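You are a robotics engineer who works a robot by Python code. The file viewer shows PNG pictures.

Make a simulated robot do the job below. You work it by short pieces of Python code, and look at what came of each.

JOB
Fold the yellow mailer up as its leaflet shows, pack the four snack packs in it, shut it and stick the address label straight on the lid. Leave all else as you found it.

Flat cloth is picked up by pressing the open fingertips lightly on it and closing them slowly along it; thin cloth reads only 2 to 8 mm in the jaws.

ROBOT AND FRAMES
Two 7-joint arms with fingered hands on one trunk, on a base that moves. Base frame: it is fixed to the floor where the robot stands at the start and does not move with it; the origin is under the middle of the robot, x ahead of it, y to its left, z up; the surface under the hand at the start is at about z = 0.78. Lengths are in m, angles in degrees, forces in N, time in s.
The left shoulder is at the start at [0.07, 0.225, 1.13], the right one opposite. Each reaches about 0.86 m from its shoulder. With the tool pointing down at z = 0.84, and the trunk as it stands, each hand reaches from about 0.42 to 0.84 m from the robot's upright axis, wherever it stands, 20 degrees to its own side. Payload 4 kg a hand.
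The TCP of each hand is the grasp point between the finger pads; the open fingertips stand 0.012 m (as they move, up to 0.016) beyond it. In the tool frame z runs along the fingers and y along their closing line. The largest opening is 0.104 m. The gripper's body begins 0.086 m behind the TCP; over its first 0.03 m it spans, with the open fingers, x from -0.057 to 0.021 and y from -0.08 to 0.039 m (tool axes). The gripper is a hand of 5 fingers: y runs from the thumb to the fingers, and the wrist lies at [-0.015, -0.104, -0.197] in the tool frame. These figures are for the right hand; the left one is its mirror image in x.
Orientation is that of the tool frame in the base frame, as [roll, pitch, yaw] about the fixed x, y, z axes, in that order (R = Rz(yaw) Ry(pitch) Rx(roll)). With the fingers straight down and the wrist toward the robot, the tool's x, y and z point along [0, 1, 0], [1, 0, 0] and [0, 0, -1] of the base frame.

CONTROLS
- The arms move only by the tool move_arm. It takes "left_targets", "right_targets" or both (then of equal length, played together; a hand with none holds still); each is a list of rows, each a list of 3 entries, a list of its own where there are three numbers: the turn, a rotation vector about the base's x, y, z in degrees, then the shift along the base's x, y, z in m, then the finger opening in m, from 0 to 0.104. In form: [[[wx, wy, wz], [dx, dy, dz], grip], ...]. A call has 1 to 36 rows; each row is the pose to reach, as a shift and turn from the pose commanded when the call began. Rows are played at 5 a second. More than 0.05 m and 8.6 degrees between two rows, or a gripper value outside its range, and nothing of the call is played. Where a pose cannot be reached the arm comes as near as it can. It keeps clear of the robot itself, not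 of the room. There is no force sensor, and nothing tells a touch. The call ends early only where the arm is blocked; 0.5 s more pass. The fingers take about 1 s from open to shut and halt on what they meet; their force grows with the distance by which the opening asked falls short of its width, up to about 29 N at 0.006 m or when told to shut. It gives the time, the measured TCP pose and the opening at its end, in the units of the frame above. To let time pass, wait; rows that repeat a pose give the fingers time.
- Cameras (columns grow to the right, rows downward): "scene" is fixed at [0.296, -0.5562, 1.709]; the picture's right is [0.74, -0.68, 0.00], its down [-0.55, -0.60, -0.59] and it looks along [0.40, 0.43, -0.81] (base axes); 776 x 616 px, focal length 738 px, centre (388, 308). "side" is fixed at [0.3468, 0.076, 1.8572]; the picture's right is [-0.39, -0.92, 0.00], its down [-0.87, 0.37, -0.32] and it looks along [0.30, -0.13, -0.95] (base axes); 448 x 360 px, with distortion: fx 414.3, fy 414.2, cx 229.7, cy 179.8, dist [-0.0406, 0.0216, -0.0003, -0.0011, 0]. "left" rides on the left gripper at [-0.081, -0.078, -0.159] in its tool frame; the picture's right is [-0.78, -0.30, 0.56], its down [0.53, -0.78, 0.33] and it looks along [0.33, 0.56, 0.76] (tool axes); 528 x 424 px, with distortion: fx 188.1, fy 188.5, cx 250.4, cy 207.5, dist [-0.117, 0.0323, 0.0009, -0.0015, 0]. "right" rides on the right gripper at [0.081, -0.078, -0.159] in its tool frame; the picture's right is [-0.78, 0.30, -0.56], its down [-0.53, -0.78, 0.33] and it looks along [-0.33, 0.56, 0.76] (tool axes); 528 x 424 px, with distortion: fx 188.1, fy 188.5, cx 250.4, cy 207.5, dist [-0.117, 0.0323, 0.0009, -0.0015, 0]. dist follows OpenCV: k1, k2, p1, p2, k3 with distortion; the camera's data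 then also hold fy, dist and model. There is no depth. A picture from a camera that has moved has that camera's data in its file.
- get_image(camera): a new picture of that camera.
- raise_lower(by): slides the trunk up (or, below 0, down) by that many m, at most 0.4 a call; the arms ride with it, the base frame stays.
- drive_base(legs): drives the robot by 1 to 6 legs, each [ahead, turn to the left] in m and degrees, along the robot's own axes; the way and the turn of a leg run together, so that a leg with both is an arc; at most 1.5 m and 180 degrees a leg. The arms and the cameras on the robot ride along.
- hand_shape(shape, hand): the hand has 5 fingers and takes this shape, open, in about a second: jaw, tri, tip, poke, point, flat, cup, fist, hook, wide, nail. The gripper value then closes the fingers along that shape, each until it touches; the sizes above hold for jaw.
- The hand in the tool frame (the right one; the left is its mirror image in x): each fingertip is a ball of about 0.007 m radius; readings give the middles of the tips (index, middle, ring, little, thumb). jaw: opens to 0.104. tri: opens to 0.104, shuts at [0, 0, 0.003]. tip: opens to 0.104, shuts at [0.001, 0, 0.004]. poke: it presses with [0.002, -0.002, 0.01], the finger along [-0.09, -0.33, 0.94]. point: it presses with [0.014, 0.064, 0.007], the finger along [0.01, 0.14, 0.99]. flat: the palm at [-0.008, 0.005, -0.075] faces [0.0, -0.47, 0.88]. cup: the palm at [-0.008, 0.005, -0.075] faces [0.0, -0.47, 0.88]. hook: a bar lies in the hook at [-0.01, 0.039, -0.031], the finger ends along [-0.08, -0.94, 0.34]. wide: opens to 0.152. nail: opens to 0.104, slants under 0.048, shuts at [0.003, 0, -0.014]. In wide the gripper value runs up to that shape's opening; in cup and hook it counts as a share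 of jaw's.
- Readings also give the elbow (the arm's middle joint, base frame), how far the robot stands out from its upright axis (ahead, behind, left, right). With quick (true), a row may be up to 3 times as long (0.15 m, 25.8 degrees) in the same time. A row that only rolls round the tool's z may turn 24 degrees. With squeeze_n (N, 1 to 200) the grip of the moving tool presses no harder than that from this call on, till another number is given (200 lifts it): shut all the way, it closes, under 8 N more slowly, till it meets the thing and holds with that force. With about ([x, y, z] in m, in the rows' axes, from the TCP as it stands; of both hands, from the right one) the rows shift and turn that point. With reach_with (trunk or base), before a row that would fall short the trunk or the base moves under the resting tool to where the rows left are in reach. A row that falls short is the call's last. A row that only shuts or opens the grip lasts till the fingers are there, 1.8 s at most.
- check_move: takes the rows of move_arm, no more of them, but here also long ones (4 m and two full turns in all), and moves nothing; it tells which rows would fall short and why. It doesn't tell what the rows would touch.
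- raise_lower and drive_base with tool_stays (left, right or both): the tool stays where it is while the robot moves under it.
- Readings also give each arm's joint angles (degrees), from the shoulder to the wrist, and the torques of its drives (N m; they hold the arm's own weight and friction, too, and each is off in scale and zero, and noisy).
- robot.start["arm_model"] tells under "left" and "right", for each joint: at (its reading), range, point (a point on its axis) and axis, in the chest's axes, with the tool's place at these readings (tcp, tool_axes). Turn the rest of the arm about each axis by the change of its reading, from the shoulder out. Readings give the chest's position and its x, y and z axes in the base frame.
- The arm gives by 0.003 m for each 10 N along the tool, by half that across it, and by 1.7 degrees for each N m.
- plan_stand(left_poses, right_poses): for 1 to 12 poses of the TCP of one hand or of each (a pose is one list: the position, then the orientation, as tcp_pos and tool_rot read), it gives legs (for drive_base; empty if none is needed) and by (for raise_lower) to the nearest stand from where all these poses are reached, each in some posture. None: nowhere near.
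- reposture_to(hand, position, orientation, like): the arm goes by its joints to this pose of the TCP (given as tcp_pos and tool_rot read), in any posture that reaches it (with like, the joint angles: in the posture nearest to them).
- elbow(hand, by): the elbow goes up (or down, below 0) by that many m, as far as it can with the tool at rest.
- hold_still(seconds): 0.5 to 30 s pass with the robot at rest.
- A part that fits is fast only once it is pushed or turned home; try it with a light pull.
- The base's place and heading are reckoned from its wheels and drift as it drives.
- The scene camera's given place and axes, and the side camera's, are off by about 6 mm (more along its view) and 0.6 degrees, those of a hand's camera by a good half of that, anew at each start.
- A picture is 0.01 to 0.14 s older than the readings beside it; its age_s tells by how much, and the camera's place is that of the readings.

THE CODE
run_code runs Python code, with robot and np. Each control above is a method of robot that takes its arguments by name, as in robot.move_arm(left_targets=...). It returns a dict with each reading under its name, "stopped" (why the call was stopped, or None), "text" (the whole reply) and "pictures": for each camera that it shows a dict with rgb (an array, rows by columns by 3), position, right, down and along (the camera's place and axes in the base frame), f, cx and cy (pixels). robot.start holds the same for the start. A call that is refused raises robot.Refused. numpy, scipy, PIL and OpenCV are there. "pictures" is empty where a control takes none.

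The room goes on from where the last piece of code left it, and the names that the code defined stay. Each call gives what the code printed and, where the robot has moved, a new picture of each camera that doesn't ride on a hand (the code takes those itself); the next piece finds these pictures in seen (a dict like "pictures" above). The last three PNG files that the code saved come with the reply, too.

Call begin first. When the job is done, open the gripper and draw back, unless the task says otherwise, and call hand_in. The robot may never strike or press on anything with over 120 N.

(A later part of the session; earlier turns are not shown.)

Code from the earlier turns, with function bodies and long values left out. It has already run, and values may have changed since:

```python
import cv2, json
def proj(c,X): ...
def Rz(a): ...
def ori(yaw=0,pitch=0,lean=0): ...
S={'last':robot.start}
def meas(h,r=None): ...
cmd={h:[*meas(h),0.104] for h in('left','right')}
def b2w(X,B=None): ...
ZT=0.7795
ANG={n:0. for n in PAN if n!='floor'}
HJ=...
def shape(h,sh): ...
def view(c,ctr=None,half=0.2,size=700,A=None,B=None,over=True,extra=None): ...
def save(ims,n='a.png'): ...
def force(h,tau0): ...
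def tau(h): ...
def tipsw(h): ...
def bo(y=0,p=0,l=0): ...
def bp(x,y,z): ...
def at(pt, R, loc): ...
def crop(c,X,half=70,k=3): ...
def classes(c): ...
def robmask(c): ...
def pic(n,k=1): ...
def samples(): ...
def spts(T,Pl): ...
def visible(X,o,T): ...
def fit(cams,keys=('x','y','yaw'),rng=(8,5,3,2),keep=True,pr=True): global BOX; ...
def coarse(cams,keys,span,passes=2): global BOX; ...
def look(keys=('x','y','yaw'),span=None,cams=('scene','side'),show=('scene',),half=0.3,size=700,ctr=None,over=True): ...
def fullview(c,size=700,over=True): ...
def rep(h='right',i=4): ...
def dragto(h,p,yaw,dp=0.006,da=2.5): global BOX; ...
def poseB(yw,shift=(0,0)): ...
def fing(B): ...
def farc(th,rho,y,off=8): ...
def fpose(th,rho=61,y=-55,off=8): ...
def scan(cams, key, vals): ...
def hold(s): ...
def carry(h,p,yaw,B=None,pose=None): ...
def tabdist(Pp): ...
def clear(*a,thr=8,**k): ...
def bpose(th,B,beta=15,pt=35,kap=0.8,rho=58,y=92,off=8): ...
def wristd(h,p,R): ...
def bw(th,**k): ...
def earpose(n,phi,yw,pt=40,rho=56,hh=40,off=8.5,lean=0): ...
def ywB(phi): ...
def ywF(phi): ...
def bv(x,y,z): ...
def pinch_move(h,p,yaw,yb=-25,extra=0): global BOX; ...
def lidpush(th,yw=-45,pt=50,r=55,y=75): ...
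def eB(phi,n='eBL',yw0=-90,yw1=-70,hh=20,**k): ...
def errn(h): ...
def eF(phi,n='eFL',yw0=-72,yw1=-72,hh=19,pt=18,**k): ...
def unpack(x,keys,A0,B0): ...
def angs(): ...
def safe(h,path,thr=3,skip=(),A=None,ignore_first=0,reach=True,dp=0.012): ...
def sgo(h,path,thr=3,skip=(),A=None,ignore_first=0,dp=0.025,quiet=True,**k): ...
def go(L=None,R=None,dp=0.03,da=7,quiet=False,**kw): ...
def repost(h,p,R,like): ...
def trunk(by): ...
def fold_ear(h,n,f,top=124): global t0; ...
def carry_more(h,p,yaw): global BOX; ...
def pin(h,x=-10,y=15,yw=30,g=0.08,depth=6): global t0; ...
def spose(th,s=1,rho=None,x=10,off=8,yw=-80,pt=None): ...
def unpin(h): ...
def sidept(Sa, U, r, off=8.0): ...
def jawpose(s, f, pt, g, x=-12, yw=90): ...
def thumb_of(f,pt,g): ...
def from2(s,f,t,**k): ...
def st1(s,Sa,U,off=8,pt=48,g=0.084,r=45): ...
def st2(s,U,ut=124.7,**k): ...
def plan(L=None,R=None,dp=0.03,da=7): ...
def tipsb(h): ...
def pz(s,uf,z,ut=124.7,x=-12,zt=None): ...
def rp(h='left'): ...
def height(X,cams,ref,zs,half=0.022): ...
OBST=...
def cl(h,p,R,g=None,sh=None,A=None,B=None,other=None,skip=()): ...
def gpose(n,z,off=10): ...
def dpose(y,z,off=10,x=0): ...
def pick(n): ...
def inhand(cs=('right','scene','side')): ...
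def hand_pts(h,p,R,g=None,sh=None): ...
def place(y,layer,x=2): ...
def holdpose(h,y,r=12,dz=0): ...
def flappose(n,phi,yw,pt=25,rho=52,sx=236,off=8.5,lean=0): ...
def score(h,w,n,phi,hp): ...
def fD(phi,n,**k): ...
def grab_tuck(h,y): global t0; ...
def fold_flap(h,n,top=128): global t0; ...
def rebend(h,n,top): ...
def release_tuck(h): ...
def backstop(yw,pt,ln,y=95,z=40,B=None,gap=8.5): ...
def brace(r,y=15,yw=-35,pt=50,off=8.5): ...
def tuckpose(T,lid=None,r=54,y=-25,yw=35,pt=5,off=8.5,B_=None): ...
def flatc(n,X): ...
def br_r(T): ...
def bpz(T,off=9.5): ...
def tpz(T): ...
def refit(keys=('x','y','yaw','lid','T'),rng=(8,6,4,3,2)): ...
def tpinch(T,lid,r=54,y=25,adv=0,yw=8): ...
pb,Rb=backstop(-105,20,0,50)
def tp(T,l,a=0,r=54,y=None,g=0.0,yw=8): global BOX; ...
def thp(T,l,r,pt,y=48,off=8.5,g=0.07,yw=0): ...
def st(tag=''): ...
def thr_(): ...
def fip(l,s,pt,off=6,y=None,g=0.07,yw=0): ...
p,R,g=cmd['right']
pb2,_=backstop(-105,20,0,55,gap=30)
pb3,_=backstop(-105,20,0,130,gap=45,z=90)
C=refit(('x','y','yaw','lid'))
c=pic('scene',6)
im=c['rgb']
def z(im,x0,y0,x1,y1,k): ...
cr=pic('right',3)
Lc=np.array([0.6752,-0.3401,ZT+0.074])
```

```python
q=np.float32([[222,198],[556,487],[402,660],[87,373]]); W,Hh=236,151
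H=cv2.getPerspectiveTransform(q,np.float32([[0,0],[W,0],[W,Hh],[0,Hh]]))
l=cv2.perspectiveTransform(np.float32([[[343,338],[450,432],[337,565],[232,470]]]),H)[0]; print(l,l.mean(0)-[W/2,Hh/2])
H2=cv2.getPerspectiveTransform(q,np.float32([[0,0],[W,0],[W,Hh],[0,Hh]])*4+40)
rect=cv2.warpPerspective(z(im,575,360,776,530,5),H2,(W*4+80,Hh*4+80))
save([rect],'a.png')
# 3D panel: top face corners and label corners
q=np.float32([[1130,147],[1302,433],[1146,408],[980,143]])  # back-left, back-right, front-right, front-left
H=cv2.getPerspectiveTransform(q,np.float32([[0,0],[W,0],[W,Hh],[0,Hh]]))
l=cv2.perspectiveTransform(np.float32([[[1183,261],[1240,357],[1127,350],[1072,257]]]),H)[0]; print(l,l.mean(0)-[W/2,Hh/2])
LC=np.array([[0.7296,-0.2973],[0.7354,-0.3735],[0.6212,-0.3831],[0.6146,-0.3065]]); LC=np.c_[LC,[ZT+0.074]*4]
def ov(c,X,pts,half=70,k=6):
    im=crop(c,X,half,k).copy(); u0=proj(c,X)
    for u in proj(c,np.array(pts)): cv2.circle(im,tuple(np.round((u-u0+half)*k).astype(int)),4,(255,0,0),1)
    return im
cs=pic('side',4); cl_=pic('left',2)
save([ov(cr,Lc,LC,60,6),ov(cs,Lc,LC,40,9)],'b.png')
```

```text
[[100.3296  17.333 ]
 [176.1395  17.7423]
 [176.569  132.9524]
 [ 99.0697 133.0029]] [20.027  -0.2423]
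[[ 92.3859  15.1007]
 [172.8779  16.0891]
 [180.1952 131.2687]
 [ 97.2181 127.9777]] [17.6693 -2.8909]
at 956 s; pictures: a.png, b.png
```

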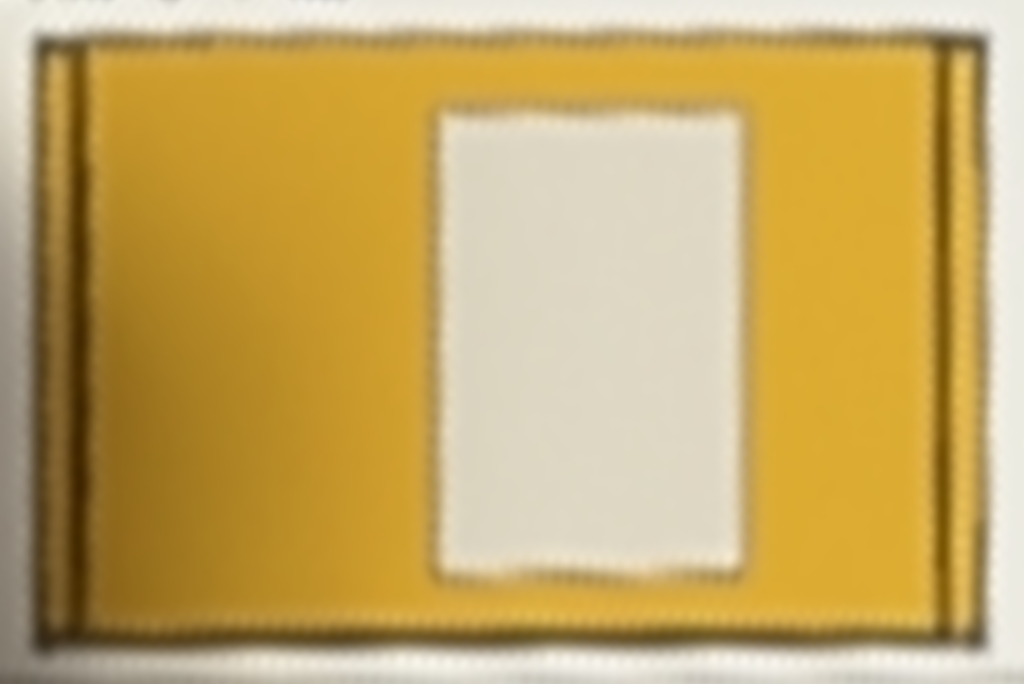

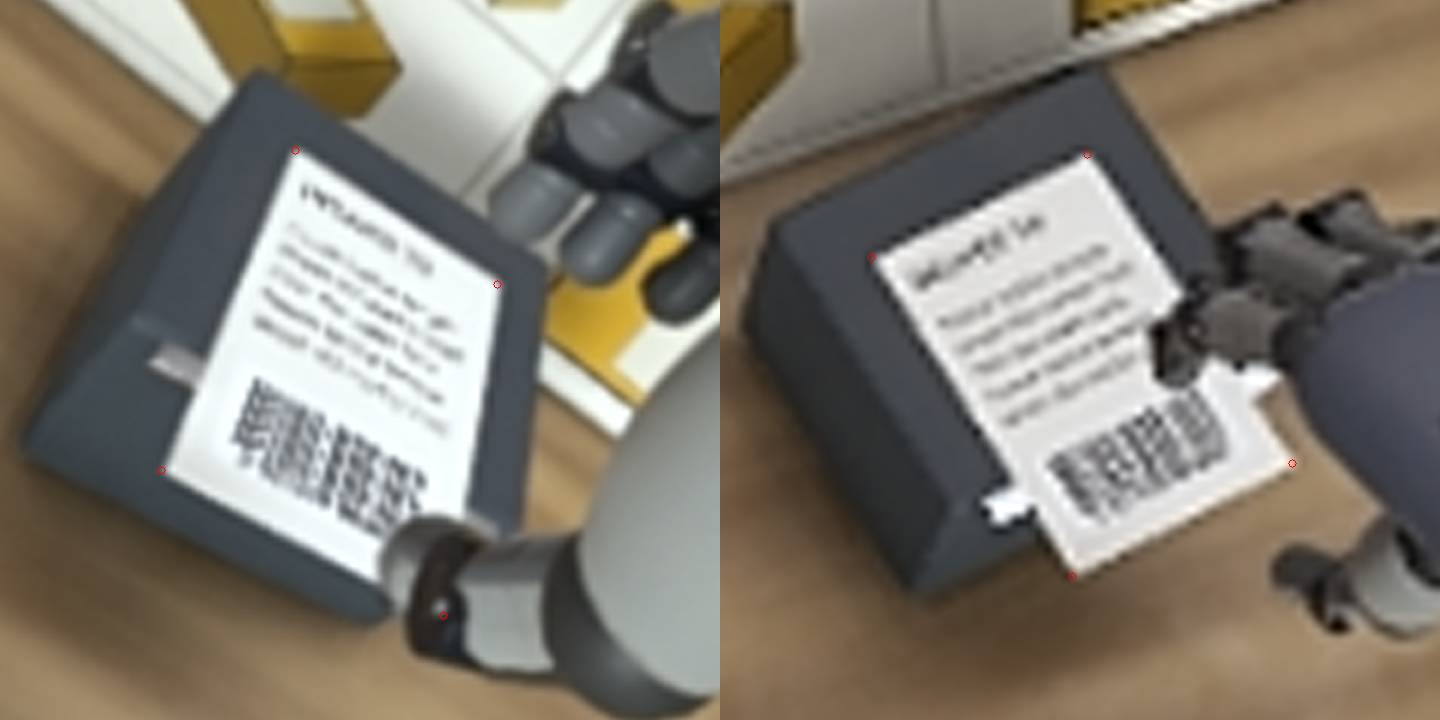

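```python
OBST.pop('packs',None)
def tl(h='right'):
    p,R=meas(h); return np.round((np.array(tipsw(h))-p)@R*1000,1)
p,R,g=cmd['right']
go(R=[(p+[-0.04,0,0.01],R,g)],quiet=True); p,R,g=cmd['right']
for sh in ('tip','tri'):
    shape('right',sh)
    for g in (0.025,0.012,0.0):
        go(R=[(p,R,g)],quiet=True); hold(0.7); print(sh,g,S['last']['right_finger_gap'],tl().tolist())
c=pic('right',1); cs=pic('scene',2)
save([crop(c,p,70,5),crop(cs,p,70,5)],'a.png')
```

```text
tip 0.025 0.0247 [[0.2, 19.4, 3.8], [-8.4, -4.0, -46.9], [-25.0, -7.1, -55.2], [-35.8, -8.2, -62.7], [-0.0, -21.2, 2.6]]
tip 0.012 0.012 [[0.9, 13.4, 3.6], [-9.4, -3.5, -47.4], [-25.1, -7.3, -55.4], [-37.4, -8.2, -61.5], [-0.6, -14.1, 2.3]]
tip 0.0 0.0 [[4.6, -12.5, -4.1], [-8.9, -1.4, -55.3], [-25.3, -6.7, -62.5], [-36.4, -6.3, -68.8], [-5.8, 9.3, -3.1]]
tri 0.025 0.0236 [[8.7, 20.0, 4.6], [-9.4, 20.3, 5.1], [-25.3, -7.0, -55.3], [-36.1, -8.3, -62.1], [-0.6, -20.2, 2.9]]
tri 0.012 0.0126 [[7.9, 13.1, 3.8], [-8.3, 13.0, 4.1], [-25.3, -7.0, -54.4], [-36.8, -8.2, -62.1], [-0.0, -14.3, 2.8]]
tri 0.0 0.0002 [[7.9, 1.8, 4.0], [-8.4, 1.1, 2.5], [-25.3, -6.4, -62.9], [-36.8, -7.1, -67.4], [0.6, -0.4, 0.2]]
at 971 s; pictures: scene, side, a.png
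```

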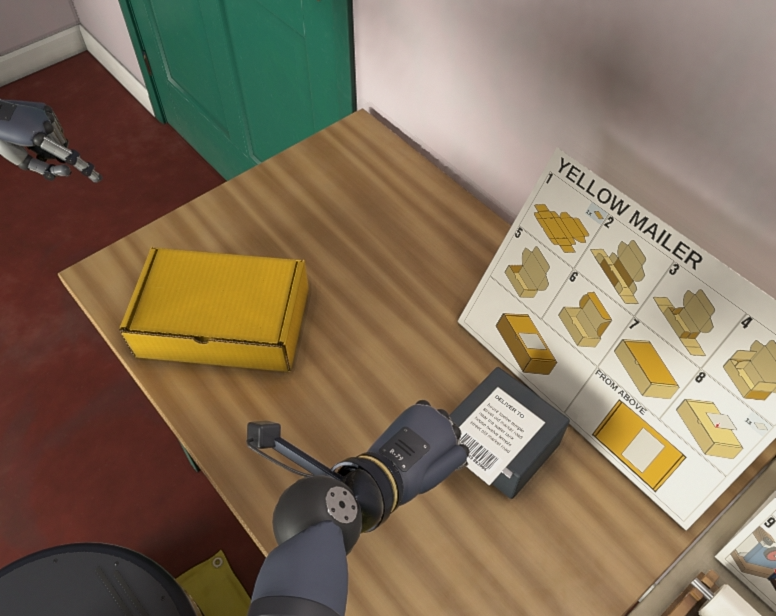

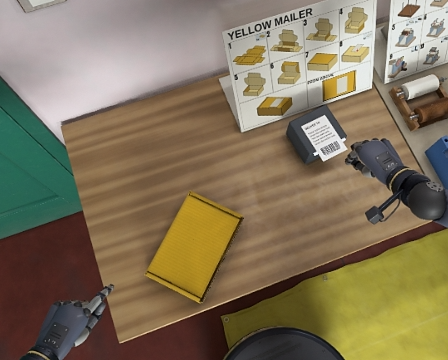

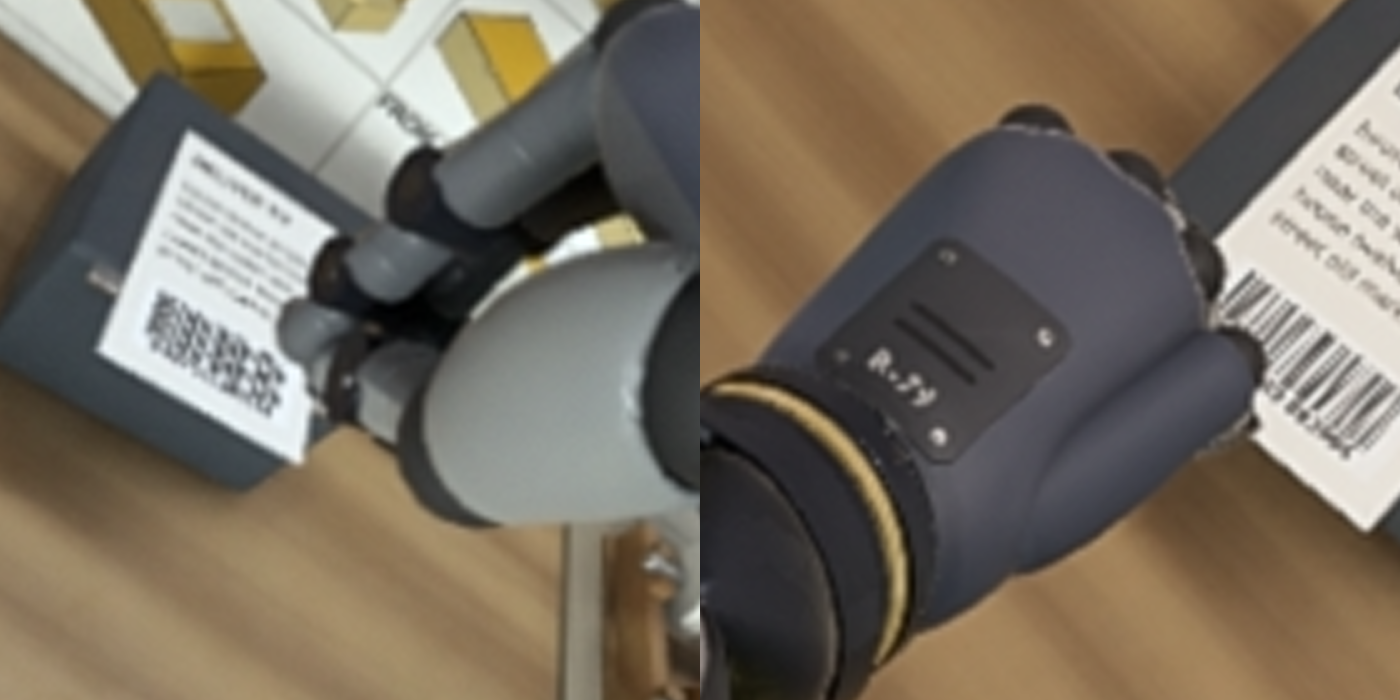

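```python
print(list(HJ.keys()))
for k in list(HJ):
    if k[0]=='jaw' and ('tri',k[1]) not in HJ: HJ[('tri',k[1])]=HJ[k]
LY=4.7; ld=Rz(LY)@np.array([1,0,0.]); edge=(LC[2]+LC[3])/2; print(edge)
Rg=ori(LY,67)
pg=at(edge+ld*0.012,Rg,[0,0,3.5])
pre=pg-ld*0.045
print(pg,wristd('right',pg,Rg),clear('right',pg,Rg,0.024,thr=30))
go(R=[(cmd['right'][0],cmd['right'][1],0.024)],quiet=True)
sgo('right',[(pre+[-0.01,0,0.06],Rg,0.024),(pre,Rg,0.024)],thr=8,quiet=False)
c=pic('right',3); cs=pic('scene',3); cd=pic('side',3)
save([ov(c,edge,LC,70,6),ov(cs,edge,LC,70,6)],'a.png')
save([ov(cd,edge,LC,45,9),ov(pic('left',2),edge,LC,45,9)],'b.png')
```

```text
[('jaw', 104), ('jaw', 40), ('jaw', 0), ('poke', 0), ('point', 0), ('nail', 0), ('nail', 40), ('tip', 0), ('tip', 70), ('tip', 104), ('flat', 0), ('hook', 0), ('wide', 0), ('nail', 46)]
[ 0.6179 -0.3448  0.8535]
[ 0.6266 -0.3441  0.8549] 0.5333313838315503 table:wrist=20 disp:mi2=10 label:mi2=8
right p [ 0.5813 -0.3478  0.8539] err mm [-0.5 -0.  -1. ] rot err [0.2 0.2 0. ] gap 0.023 q [ 31  57 -80  82 -88 -63 156]
at 975 s; pictures: scene, side, a.png, b.png
```

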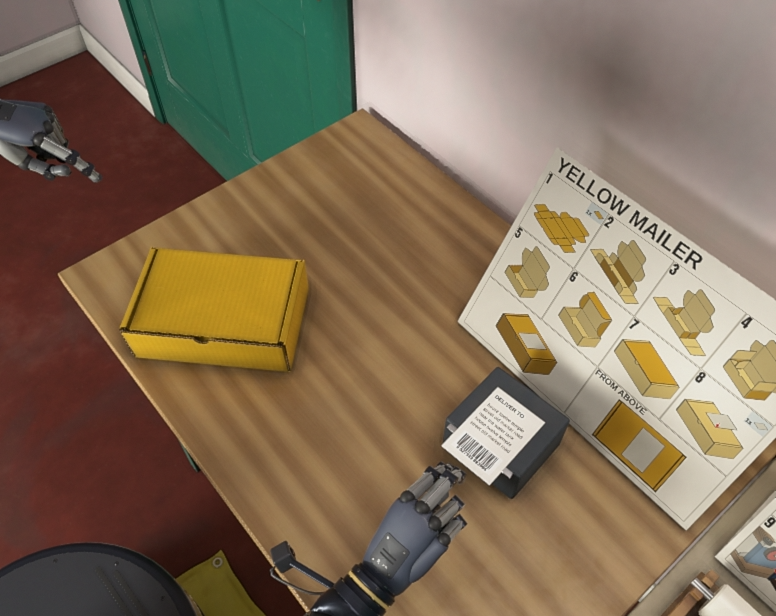

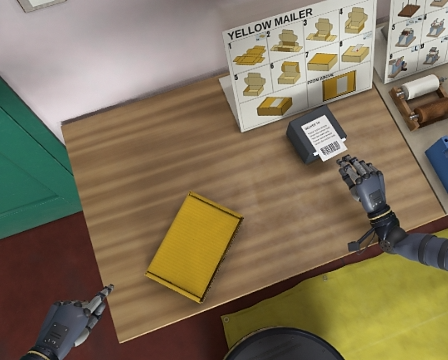

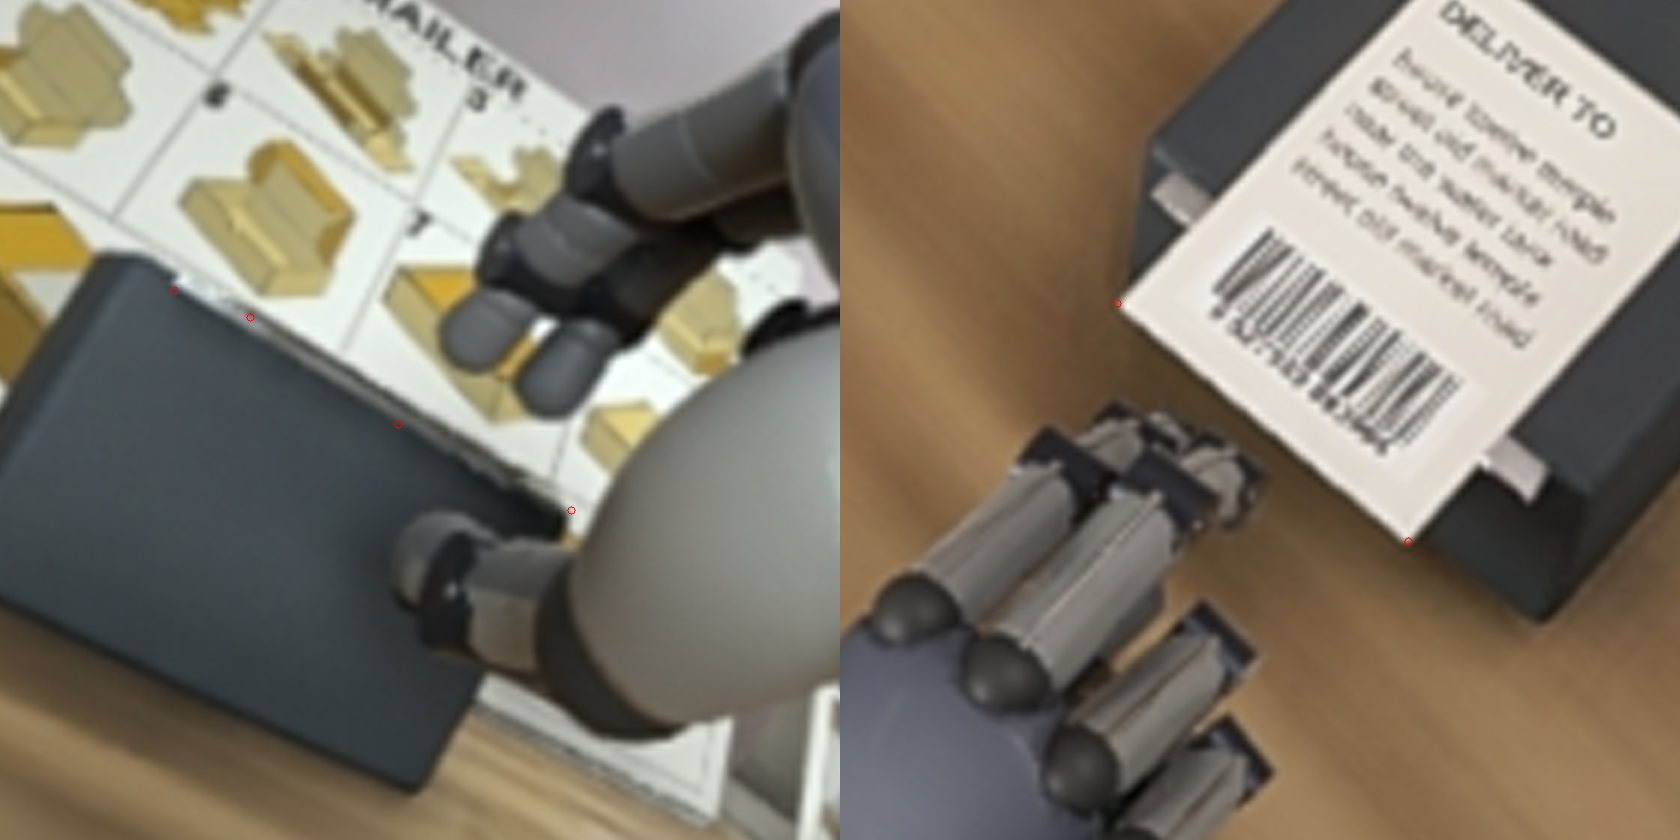

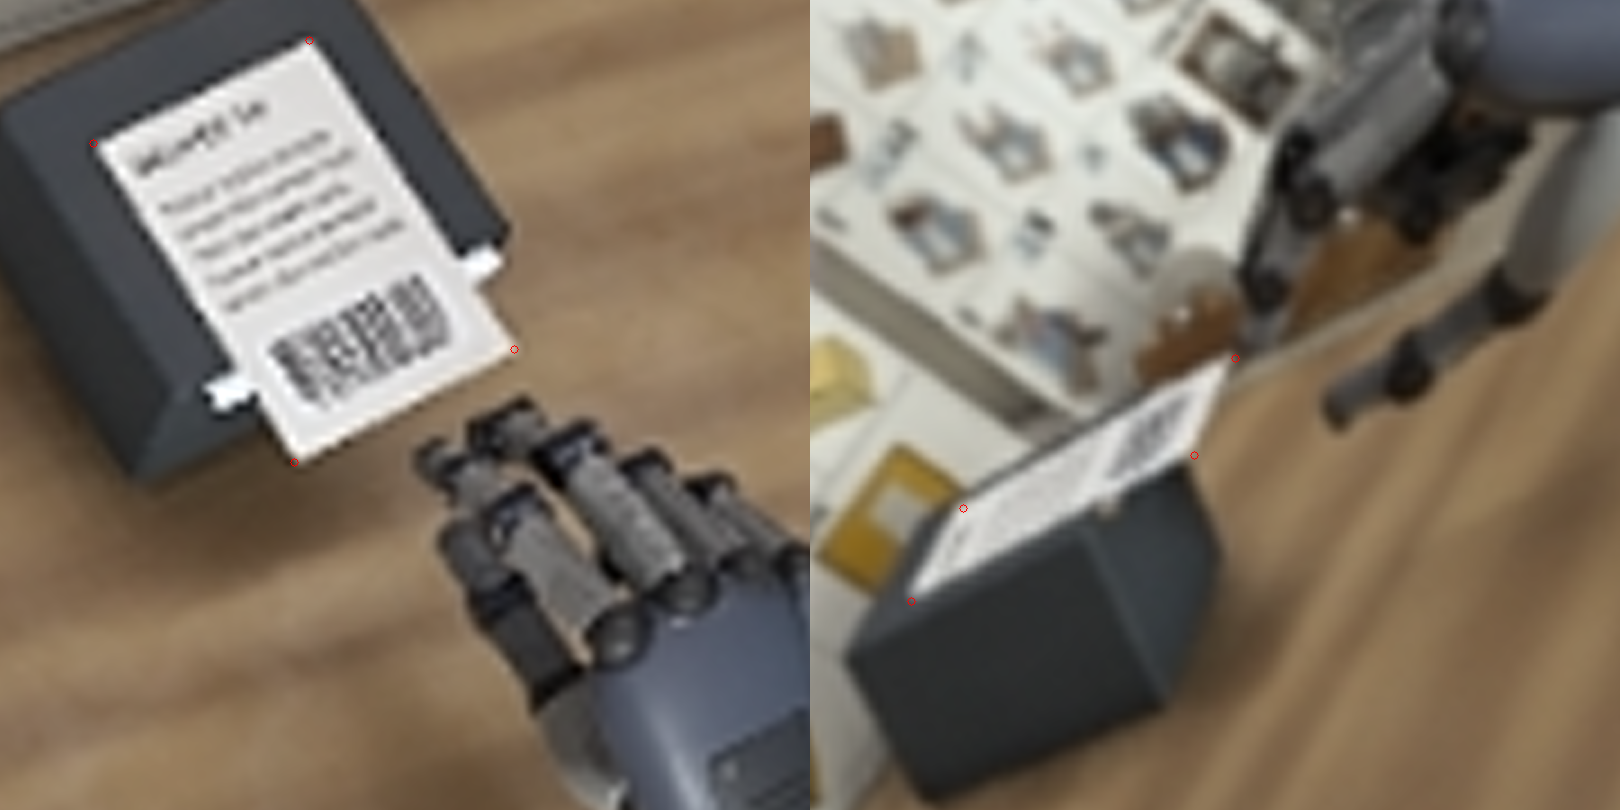

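```python
LC[:,2]=ZT+0.0752; edge=(LC[2]+LC[3])/2
pg=at(edge+ld*0.0115,Rg,[0,0,3.5])+np.array([0.0005,0,0.0007])
go(R=[(pg,Rg,0.024)],dp=0.008)
go(R=[(pg,Rg,0.012)],quiet=True); hold(0.5)
print((np.array(tipsw('right'))-edge)@Rz(LY)*1000)
c=pic('right',3); cs=pic('scene',3); cl_=pic('left',3)
save([ov(c,edge,LC,70,6),ov(cs,edge,LC,70,6)],'a.png')
save([ov(cl_,edge,LC,40,10)],'b.png')
```

```text
right p [ 0.6263 -0.3442  0.8548] err mm [-0.4 -0.1 -2. ] rot err [0.2 0.2 0. ] gap 0.023 q [ 34  52 -79  75 -89 -59 158]
[[ 16.881    7.8783  11.1563]
 [ 17.4325  -9.6181  10.0973]
 [-45.1743 -24.9353  15.0088]
 [-51.7002 -36.7423  17.003 ]
 [  5.3385   0.1697 -15.0398]]
at 979 s; pictures: scene, side, a.png, b.png
```

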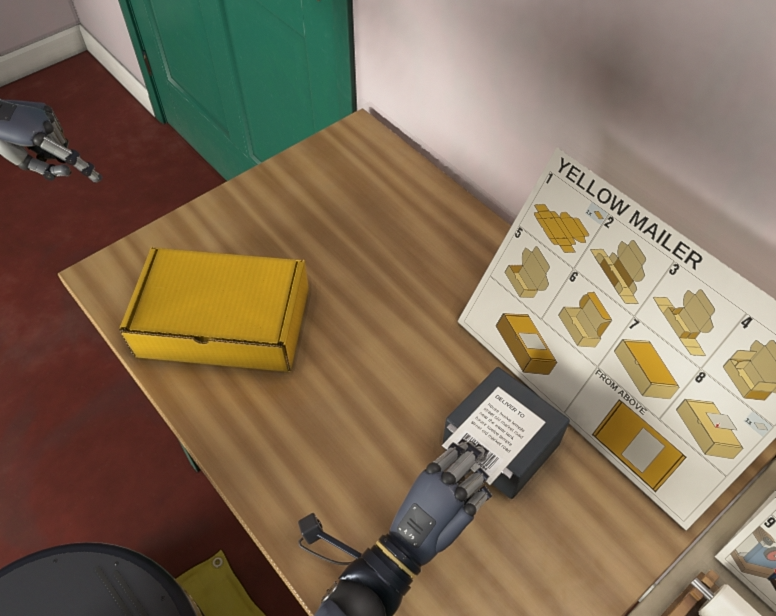

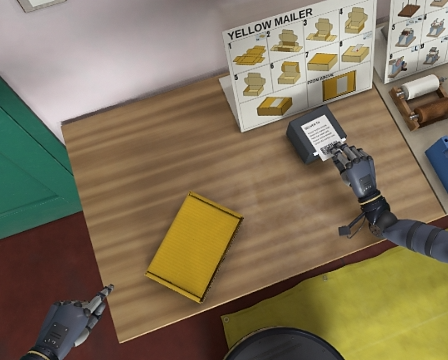

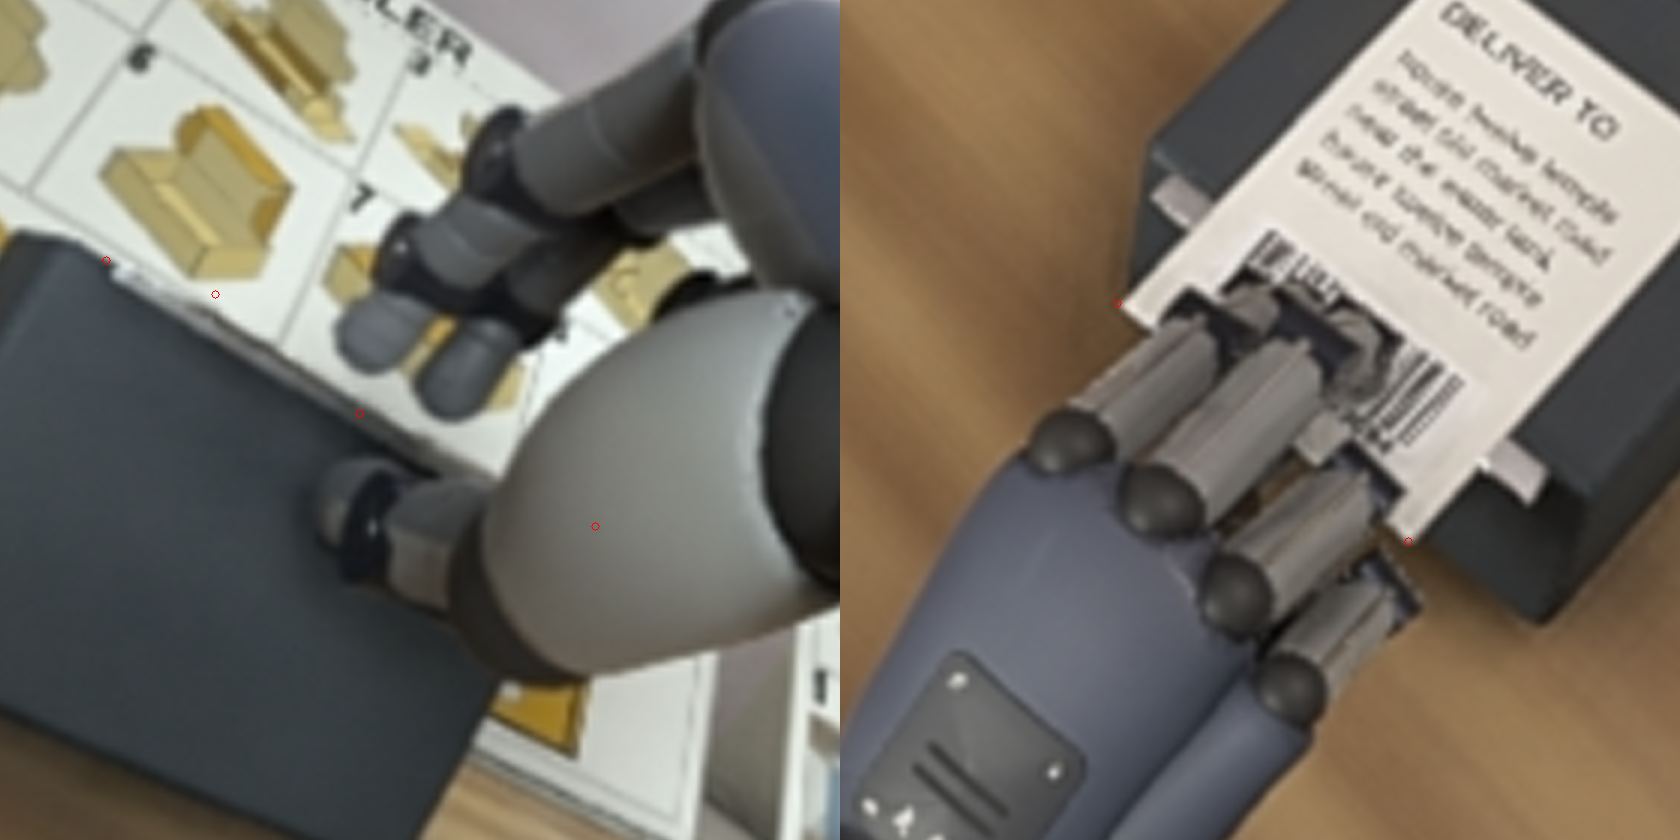

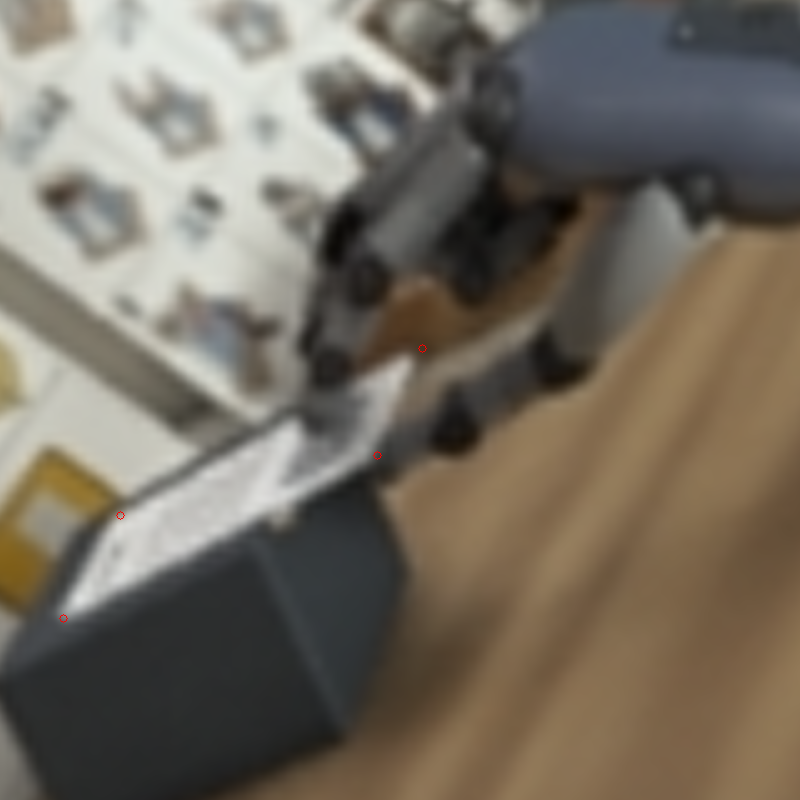

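```python
pg2=pg+np.array([0,0,0.0018])+ld*0.0015
go(R=[(pg2,Rg,0.012)],quiet=True)
go(R=[(pg2,Rg,0.0)],squeeze_n=12); hold(0.8)
print(S['last']['right_finger_gap'],tl().tolist())
print((np.array(tipsw('right'))-edge)@Rz(LY)*1000)
c=pic('right',3); cs=pic('scene',3); cl_=pic('left',3)
save([ov(c,edge,LC,70,6),ov(cs,Lc,LC,70,6)],'a.png')
save([ov(cl_,edge,LC,40,10)],'b.png')
```

```text
right p [ 0.6283 -0.3436  0.8581] err mm [ 0.2  0.4 -0.5] rot err [ 0.3  0.1 -0.1] gap 0.0001 q [ 35  52 -79  75 -89 -59 158]
0.0001 [[9.1, 6.2, 3.3], [-7.9, 6.2, 3.4], [-25.7, -6.0, -62.9], [-35.6, -6.9, -69.1], [0.2, -6.6, 3.6]]
[[ 16.0395   9.5024   7.5748]
 [ 16.102   -7.4973   7.4469]
 [-49.751  -25.2583  21.914 ]
 [-55.8299 -35.1559  23.4456]
 [ 11.3197   0.6731  -4.3795]]
at 981 s; pictures: scene, side, a.png, b.png
```

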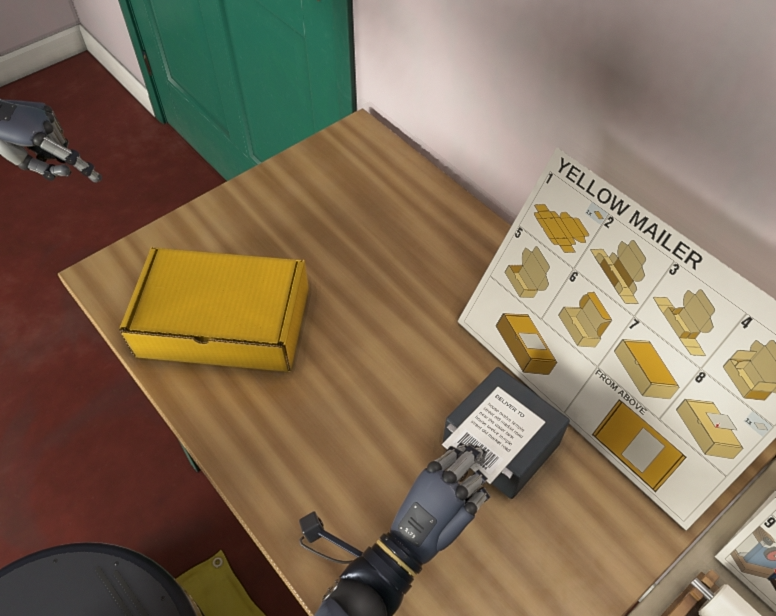

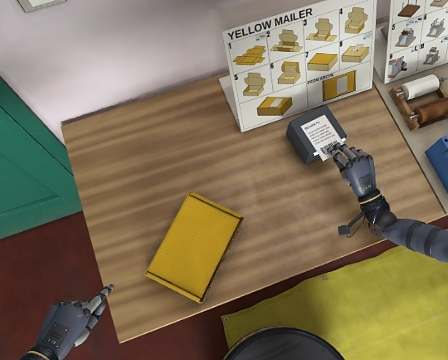

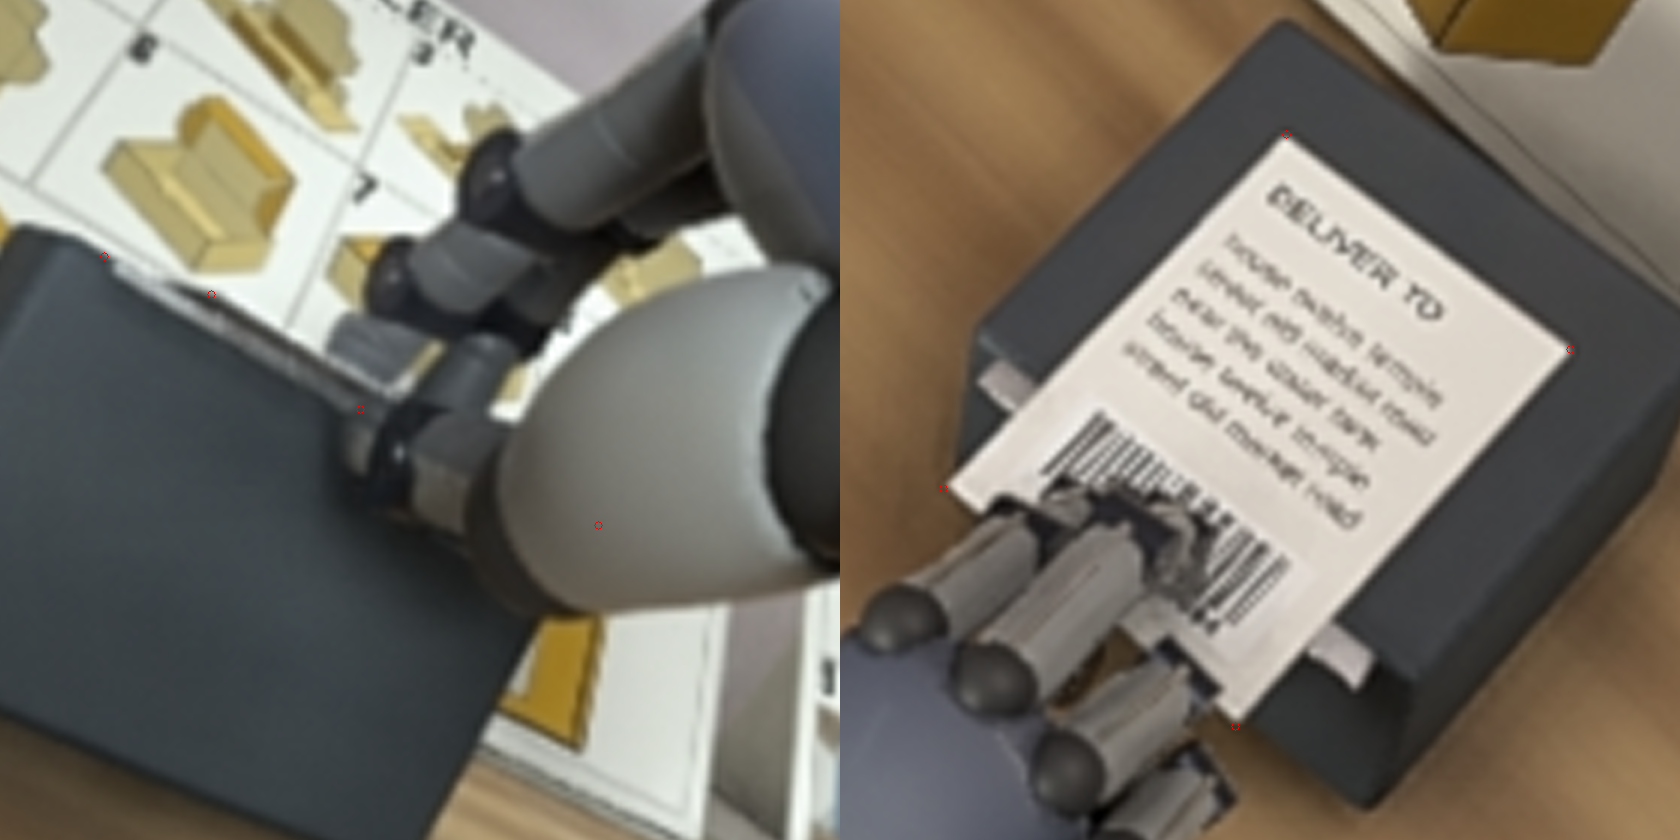

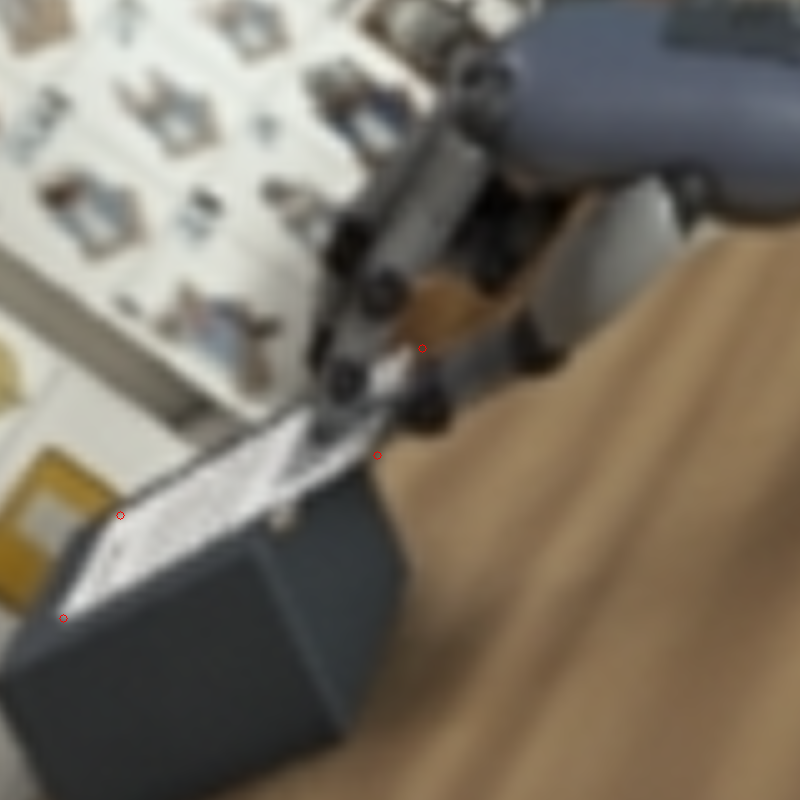

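```python
def lab_look(X=None,half=75):
    c=pic('right',2); cs=pic('scene',3); cl_=pic('left',3); cd=pic('side',3); X=Lc if X is None else X
    save([crop(c,cmd['right'][0],110,4),crop(cs,X,110,4)],'a.png')
    save([crop(cl_,X,50,8),crop(cd,X,50,8)],'b.png')
    return c,cs,cl_,cd
t0=tau('right')
go(R=[(pg2+[0,0,0.012]+ld*0.002,Rg,0.0)],dp=0.003); hold(0.5)
print(tl().tolist()); _=lab_look()
```

```text
right p [ 0.6295 -0.3429  0.8688] err mm [-0.6  0.9 -1.8] rot err [ 0.3  0.  -0.1] gap 0.0001 q [ 35  54 -78  77 -88 -58 157]
[[8.8, 5.2, 3.4], [-8.9, 6.2, 3.3], [-24.4, -4.5, -66.0], [-37.0, -6.5, -71.5], [0.8, -5.6, 2.2]]
at 983 s; pictures: scene, side, a.png, b.png
```

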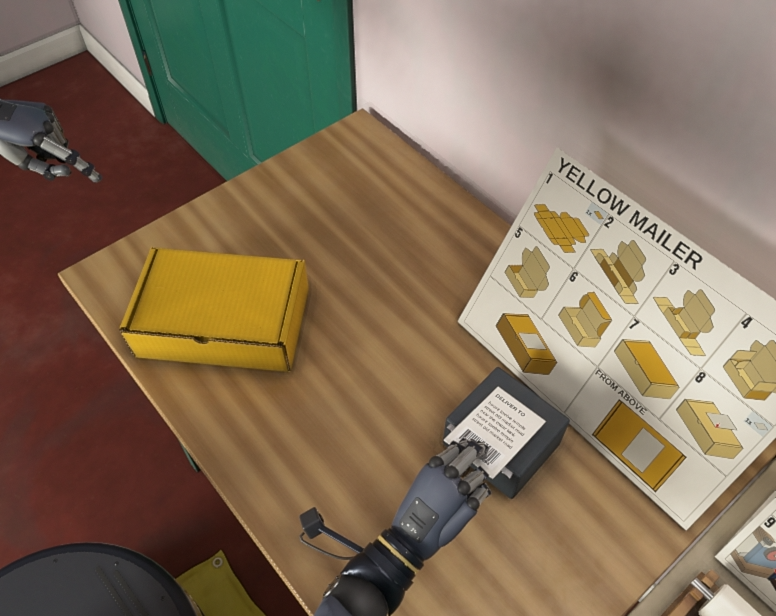

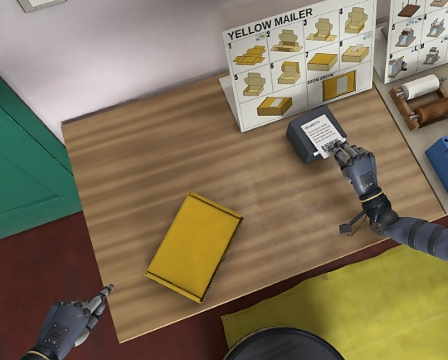

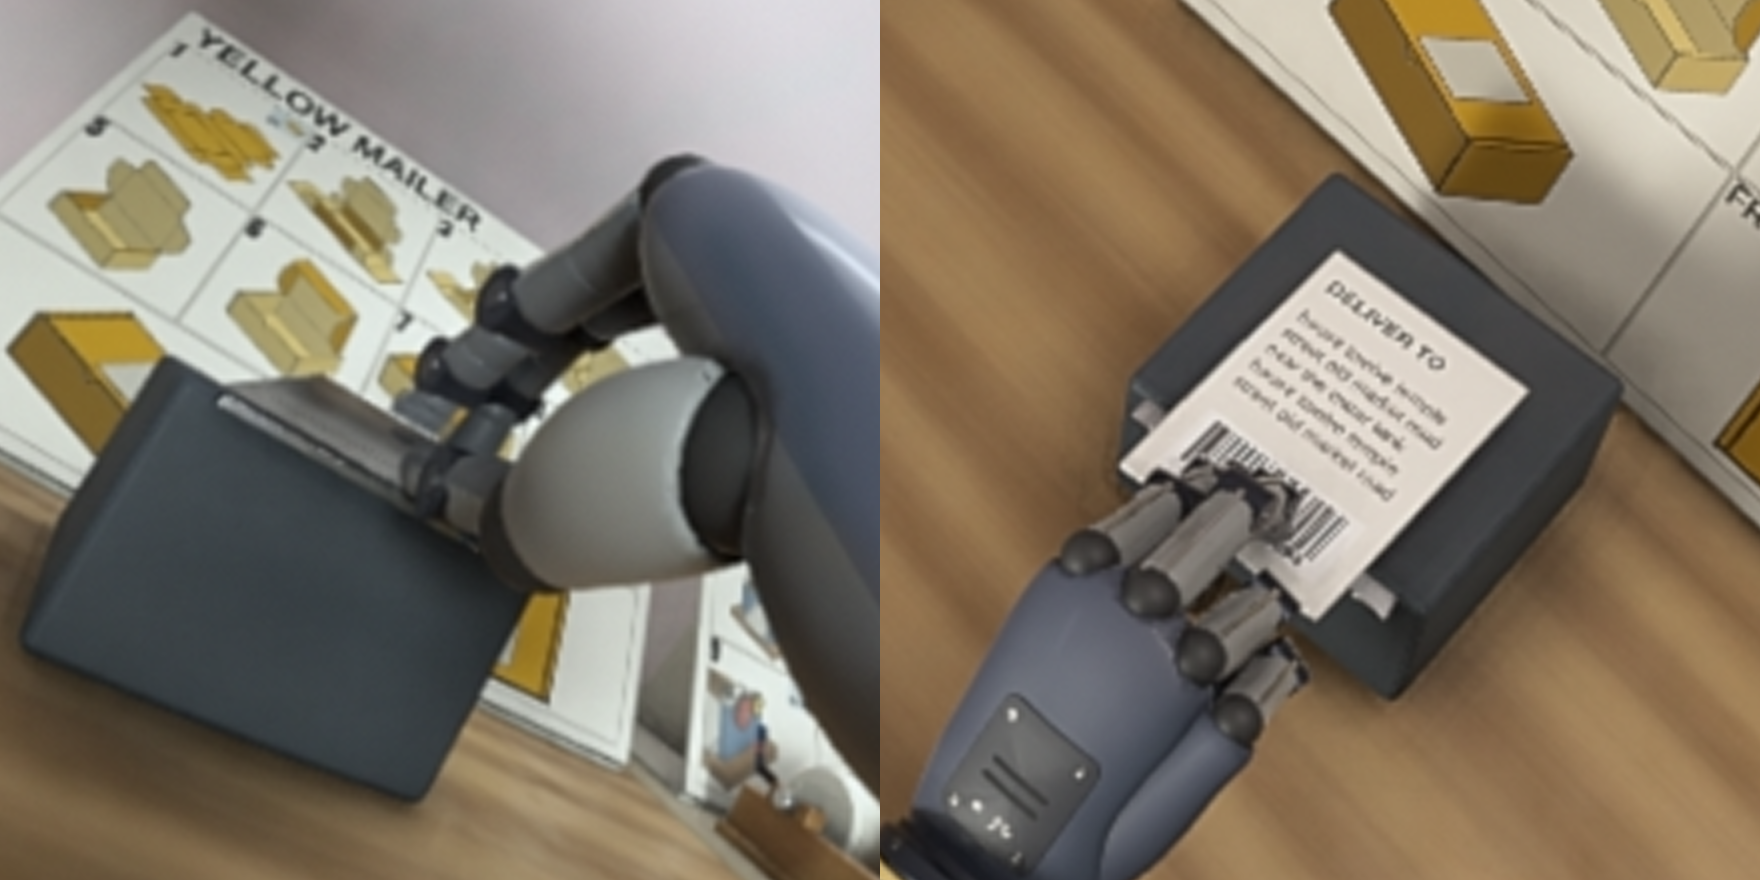

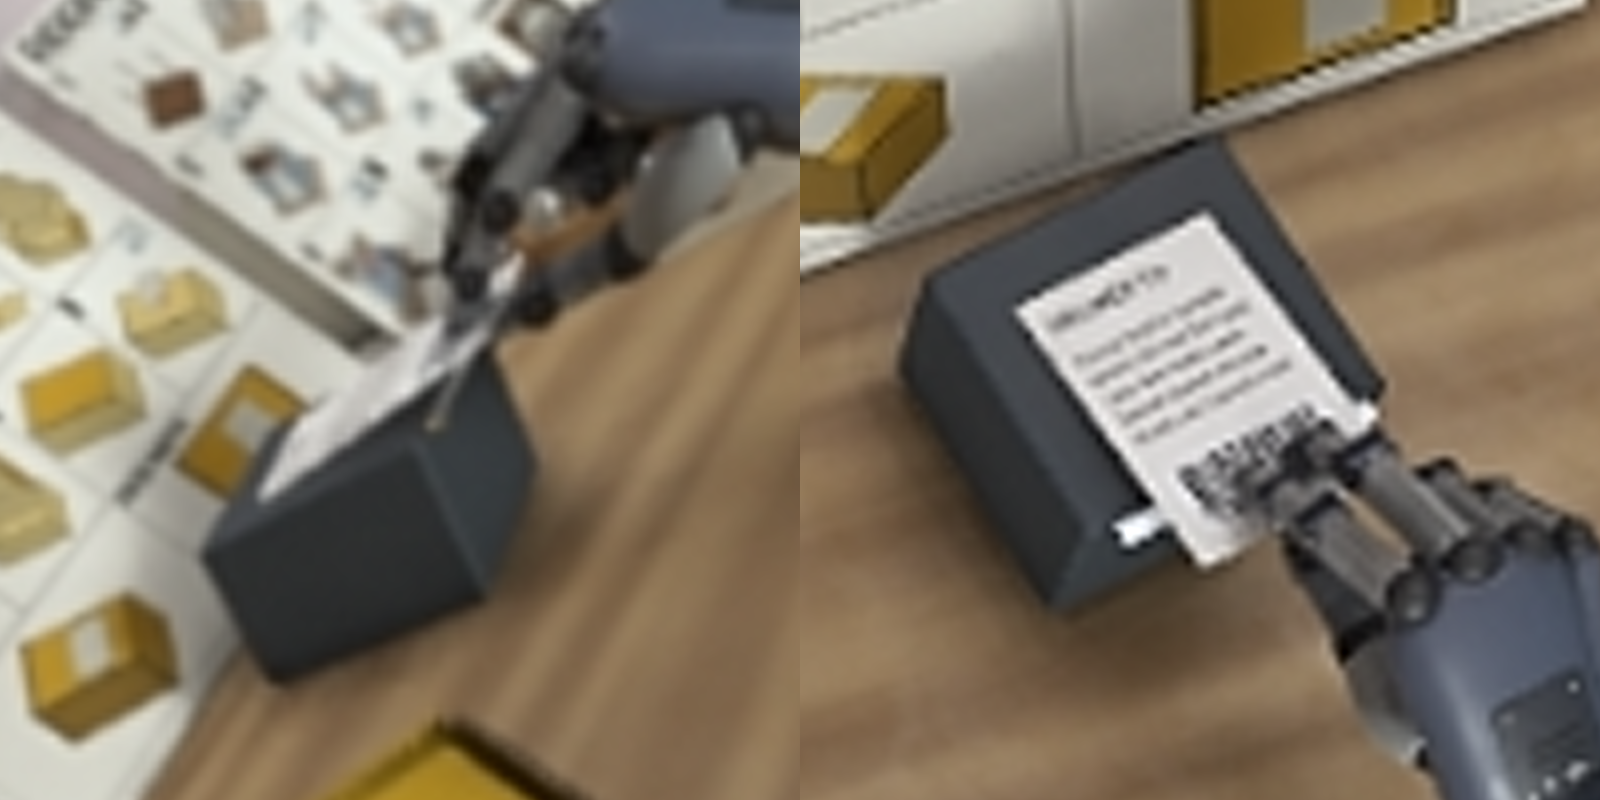

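```python
go(R=[(pg2+[0,0,0.025]+ld*0.004,Rg,0.0),(pg2+[0,0,0.042]+ld*0.009,Rg,0.0)],dp=0.004); hold(0.5)
print(tl().tolist()); _=lab_look()
```

```text
right p [ 0.6368 -0.3433  0.9019] err mm [-0.3 -0.   1.3] rot err [ 0.3  0.2 -0.1] gap 0.0001 q [ 38  56 -79  82 -84 -56 154]
[[8.8, 5.2, 3.4], [-7.5, 6.6, 3.3], [-24.4, -4.5, -66.0], [-37.0, -6.5, -71.5], [0.7, -4.2, 1.7]]
at 986 s; pictures: scene, side, a.png, b.png
```

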